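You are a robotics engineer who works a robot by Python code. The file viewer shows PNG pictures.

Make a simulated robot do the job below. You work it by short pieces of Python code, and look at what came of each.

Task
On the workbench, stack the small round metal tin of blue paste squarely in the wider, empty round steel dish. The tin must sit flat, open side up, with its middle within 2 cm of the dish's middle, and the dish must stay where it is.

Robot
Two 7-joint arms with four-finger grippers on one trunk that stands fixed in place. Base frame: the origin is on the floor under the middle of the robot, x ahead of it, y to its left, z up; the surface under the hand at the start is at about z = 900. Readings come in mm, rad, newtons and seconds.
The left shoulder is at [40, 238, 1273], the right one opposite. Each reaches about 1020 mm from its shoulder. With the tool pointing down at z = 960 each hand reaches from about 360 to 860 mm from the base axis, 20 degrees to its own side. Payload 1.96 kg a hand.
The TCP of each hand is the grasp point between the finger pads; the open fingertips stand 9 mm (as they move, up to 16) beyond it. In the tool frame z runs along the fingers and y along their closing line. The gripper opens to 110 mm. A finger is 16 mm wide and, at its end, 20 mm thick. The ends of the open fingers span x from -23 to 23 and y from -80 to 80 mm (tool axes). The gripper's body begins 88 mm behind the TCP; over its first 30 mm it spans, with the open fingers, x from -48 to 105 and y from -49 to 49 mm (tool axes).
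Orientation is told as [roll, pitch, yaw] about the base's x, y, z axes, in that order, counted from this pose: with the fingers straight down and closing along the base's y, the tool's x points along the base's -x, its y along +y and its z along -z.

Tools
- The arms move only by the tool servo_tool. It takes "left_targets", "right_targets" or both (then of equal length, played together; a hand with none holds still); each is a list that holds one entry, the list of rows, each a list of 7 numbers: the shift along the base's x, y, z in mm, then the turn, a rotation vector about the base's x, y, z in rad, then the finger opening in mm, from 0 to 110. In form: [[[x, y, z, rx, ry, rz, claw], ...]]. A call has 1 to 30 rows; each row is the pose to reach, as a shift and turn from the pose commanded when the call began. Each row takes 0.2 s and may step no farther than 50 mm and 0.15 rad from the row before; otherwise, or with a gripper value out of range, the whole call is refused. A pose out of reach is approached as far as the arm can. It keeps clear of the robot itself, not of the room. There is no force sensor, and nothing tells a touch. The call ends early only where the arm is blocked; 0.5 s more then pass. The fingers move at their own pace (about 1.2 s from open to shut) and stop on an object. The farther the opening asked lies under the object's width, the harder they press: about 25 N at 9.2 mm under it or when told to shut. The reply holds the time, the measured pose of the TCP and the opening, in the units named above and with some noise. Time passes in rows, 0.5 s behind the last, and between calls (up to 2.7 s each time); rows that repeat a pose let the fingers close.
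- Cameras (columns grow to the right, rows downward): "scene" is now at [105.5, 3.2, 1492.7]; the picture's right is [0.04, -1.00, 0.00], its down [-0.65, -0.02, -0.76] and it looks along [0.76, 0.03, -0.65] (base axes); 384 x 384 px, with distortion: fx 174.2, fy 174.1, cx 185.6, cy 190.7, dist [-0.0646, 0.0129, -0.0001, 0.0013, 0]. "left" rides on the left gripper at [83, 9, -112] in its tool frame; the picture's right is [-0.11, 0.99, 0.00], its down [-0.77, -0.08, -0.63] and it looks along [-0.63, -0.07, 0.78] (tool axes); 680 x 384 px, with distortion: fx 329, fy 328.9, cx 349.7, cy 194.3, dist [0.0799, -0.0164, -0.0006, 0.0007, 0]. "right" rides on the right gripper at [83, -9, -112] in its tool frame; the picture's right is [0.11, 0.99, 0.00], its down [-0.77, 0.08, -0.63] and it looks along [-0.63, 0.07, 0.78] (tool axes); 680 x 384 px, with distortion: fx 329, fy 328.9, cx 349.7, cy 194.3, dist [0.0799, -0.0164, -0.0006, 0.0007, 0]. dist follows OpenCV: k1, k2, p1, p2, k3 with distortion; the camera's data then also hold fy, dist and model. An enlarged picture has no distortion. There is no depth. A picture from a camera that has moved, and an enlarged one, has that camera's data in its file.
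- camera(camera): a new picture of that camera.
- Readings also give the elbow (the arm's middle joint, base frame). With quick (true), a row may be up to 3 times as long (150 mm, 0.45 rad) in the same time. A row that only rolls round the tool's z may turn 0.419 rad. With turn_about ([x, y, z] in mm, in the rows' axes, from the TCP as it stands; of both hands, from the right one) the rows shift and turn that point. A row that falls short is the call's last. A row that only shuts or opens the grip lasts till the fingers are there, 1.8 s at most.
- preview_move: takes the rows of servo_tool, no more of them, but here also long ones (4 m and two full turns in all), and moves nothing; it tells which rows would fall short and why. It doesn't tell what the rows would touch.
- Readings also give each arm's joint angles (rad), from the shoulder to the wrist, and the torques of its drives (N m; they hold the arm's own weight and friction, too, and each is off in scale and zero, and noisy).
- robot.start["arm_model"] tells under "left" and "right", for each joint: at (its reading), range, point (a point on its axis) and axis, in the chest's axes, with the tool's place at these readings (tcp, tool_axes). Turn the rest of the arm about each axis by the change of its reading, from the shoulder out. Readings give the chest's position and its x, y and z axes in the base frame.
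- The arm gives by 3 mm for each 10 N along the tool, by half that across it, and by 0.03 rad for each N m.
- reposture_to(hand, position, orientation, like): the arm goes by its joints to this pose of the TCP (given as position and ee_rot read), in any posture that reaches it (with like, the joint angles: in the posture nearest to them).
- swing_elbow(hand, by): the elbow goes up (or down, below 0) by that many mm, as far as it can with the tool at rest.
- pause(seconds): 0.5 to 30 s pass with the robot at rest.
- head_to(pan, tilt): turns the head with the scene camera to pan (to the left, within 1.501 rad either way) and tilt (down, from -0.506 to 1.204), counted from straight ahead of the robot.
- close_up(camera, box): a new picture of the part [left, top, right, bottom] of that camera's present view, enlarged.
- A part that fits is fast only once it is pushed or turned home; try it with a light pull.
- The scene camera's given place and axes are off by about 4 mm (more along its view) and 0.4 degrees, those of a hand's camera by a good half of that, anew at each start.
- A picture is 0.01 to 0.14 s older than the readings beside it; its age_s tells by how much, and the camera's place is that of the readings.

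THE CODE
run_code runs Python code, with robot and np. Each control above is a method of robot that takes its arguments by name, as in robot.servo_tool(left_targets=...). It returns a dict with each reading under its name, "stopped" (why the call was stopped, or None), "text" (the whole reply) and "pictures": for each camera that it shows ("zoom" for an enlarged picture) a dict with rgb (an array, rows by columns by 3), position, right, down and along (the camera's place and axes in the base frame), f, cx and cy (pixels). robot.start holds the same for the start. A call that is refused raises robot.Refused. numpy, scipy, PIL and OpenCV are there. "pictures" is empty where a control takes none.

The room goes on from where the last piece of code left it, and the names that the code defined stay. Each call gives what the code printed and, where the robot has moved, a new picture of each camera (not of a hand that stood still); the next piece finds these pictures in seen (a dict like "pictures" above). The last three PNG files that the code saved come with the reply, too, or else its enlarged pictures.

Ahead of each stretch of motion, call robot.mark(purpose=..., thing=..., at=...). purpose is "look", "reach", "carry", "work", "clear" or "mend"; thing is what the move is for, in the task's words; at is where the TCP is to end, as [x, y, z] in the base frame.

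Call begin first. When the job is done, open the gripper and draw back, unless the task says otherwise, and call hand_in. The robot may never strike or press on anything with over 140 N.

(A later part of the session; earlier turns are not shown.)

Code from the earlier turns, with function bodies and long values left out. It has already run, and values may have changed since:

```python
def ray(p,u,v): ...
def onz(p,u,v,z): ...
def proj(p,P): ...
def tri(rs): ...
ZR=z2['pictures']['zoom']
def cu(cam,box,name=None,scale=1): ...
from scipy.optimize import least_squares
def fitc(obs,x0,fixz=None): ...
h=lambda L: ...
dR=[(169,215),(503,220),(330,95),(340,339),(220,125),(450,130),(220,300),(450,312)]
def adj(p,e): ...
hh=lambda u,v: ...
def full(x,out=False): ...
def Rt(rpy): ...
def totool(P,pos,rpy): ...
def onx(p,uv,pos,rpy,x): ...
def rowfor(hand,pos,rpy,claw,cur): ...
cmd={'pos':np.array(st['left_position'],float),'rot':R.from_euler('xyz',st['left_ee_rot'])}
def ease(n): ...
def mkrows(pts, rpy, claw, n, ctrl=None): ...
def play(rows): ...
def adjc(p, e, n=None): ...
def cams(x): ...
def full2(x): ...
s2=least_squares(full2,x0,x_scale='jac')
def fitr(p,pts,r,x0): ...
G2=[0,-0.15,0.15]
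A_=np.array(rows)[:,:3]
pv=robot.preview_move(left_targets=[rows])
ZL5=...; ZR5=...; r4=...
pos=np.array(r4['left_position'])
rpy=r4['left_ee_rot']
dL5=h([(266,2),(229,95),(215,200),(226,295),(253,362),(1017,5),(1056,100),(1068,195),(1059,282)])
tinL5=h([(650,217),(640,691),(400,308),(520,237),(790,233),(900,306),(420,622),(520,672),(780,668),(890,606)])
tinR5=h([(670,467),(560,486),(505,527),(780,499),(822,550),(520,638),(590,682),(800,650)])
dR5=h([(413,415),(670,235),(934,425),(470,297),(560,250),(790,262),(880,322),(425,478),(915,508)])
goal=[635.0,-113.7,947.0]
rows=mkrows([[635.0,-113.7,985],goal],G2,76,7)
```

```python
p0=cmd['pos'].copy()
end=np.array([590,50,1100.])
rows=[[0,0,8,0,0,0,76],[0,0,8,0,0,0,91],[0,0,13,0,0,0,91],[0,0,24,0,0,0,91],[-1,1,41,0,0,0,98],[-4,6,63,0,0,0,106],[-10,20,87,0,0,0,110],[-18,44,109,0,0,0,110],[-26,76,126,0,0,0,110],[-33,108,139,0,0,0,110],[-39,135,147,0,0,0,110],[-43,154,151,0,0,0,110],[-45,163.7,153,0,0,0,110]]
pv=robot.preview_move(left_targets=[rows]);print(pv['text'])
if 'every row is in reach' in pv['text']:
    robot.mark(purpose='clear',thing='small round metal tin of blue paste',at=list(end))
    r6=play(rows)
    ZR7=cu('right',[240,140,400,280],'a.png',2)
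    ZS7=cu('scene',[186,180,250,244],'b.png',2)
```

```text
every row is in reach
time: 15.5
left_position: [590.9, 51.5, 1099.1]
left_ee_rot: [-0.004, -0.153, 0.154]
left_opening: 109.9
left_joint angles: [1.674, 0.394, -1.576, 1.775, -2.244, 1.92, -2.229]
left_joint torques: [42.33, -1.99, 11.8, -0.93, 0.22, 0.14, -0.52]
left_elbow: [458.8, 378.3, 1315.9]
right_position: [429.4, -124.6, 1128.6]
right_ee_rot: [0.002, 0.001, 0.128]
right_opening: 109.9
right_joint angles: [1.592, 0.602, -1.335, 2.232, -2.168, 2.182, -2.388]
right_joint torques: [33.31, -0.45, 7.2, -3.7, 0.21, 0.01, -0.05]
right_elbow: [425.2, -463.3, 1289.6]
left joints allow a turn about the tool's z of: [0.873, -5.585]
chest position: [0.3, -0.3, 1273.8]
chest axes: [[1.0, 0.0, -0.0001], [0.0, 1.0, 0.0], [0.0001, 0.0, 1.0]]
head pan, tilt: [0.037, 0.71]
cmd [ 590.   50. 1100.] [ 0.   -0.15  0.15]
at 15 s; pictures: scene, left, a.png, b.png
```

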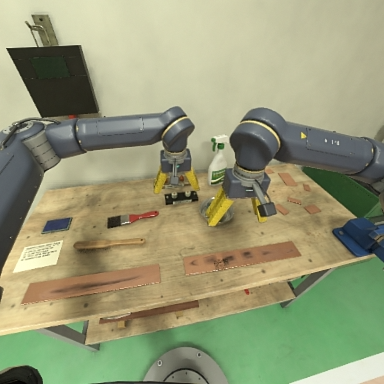

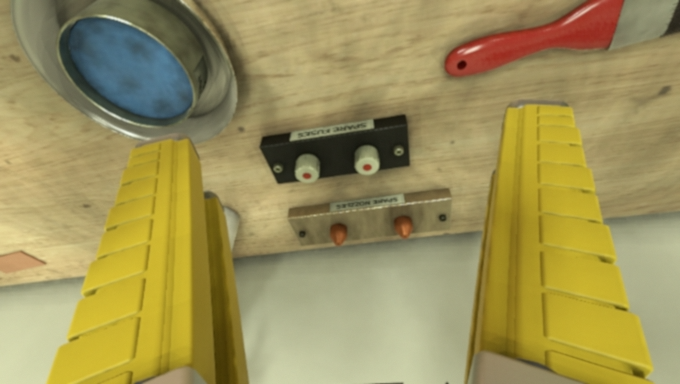

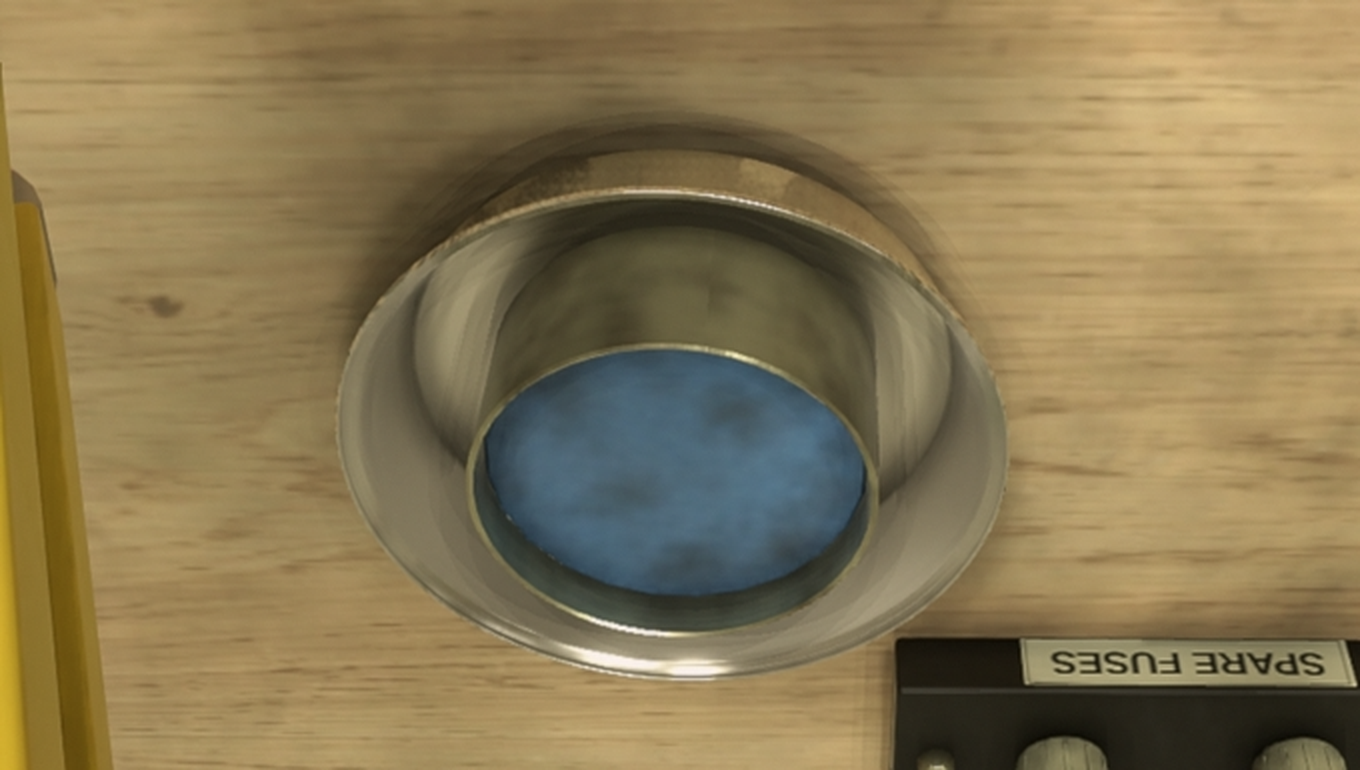

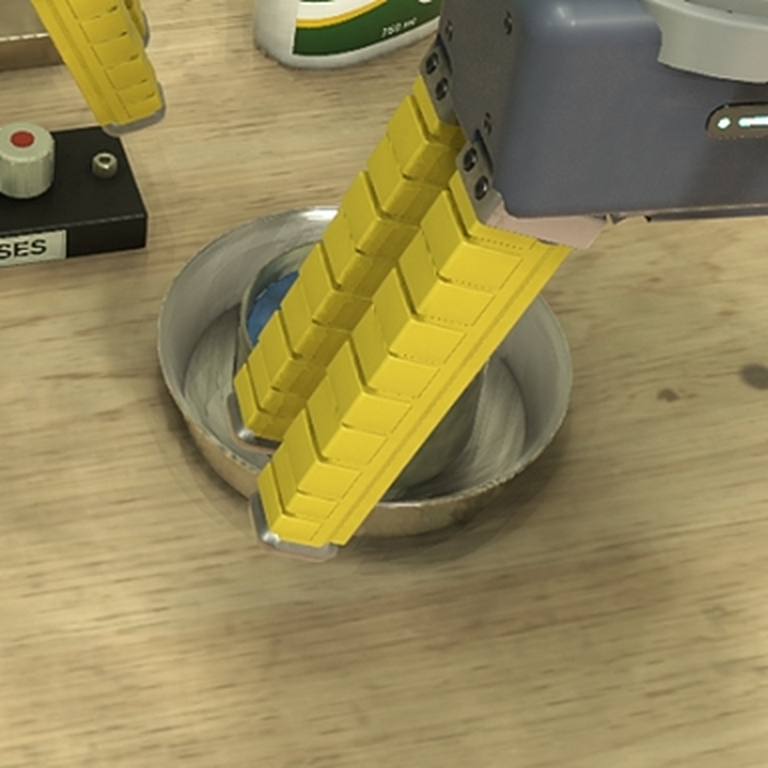

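```python
tinR7=h([(469,480),(670,346),(877,490),(670,633),(520,386),(590,354),(760,364),(830,408),(520,583),(590,620),(760,620),(830,580)])
dR7=h([(338,430),(1006,440),(660,190),(680,678),(440,250),(900,260),(440,600),(900,624)])
L7=seen['left']
tinL7=[(59,45),(100,15),(150,34),(196,95),(160,125),(100,104),(70,74)]
pr=adjc(ZR7,s2.x[6:12]);pl=adjc(L7,s2.x[:6])
print('tin',fitr(pr,tinR7,44.4,[633,-113,955]))
print('dish now',fitr(pr,dR7,74.5,[633,-113,945]),'start',fitr(adjc(ZR,s2.x[6:12]),dR,74.5,[633,-113,945]))
def res(x):
    n=np.array([x[3],x[4],1.]);n/=np.linalg.norm(n);r=[]
    for p,pts in((pr,tinR7),(pl,tinL7)):
        for uv in pts:
            o,d=ray(p,*uv);P=o+d*((x[:3]-o)@n)/(d@n);r.append(np.linalg.norm(P-x[:3])-44.4)
    return r
q=least_squares(res,[633,-113,955,0,0]);print('tin, two cameras',q.x[:3].round(1),'tilt deg',np.degrees(np.hypot(*q.x[3:])).round(1),np.abs(q.fun).max().round(1))
```

```text
tin (array([ 634.74692693, -113.11950137,  955.92355352]), np.float64(1.0651394354612336))
dish now (array([ 633.11200994, -112.94885433,  945.7574916 ]), np.float64(0.6958094205709671)) start (array([ 632.17377663, -113.06464642,  946.14865771]), np.float64(0.7159785544937591))
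tin, two cameras [ 636.3 -112.4  953.7] tilt deg 0.3 2.3
at 15 s; pictures: none, as the robot has not moved
```

Request:
hand_in()

```text
Handed in.
```

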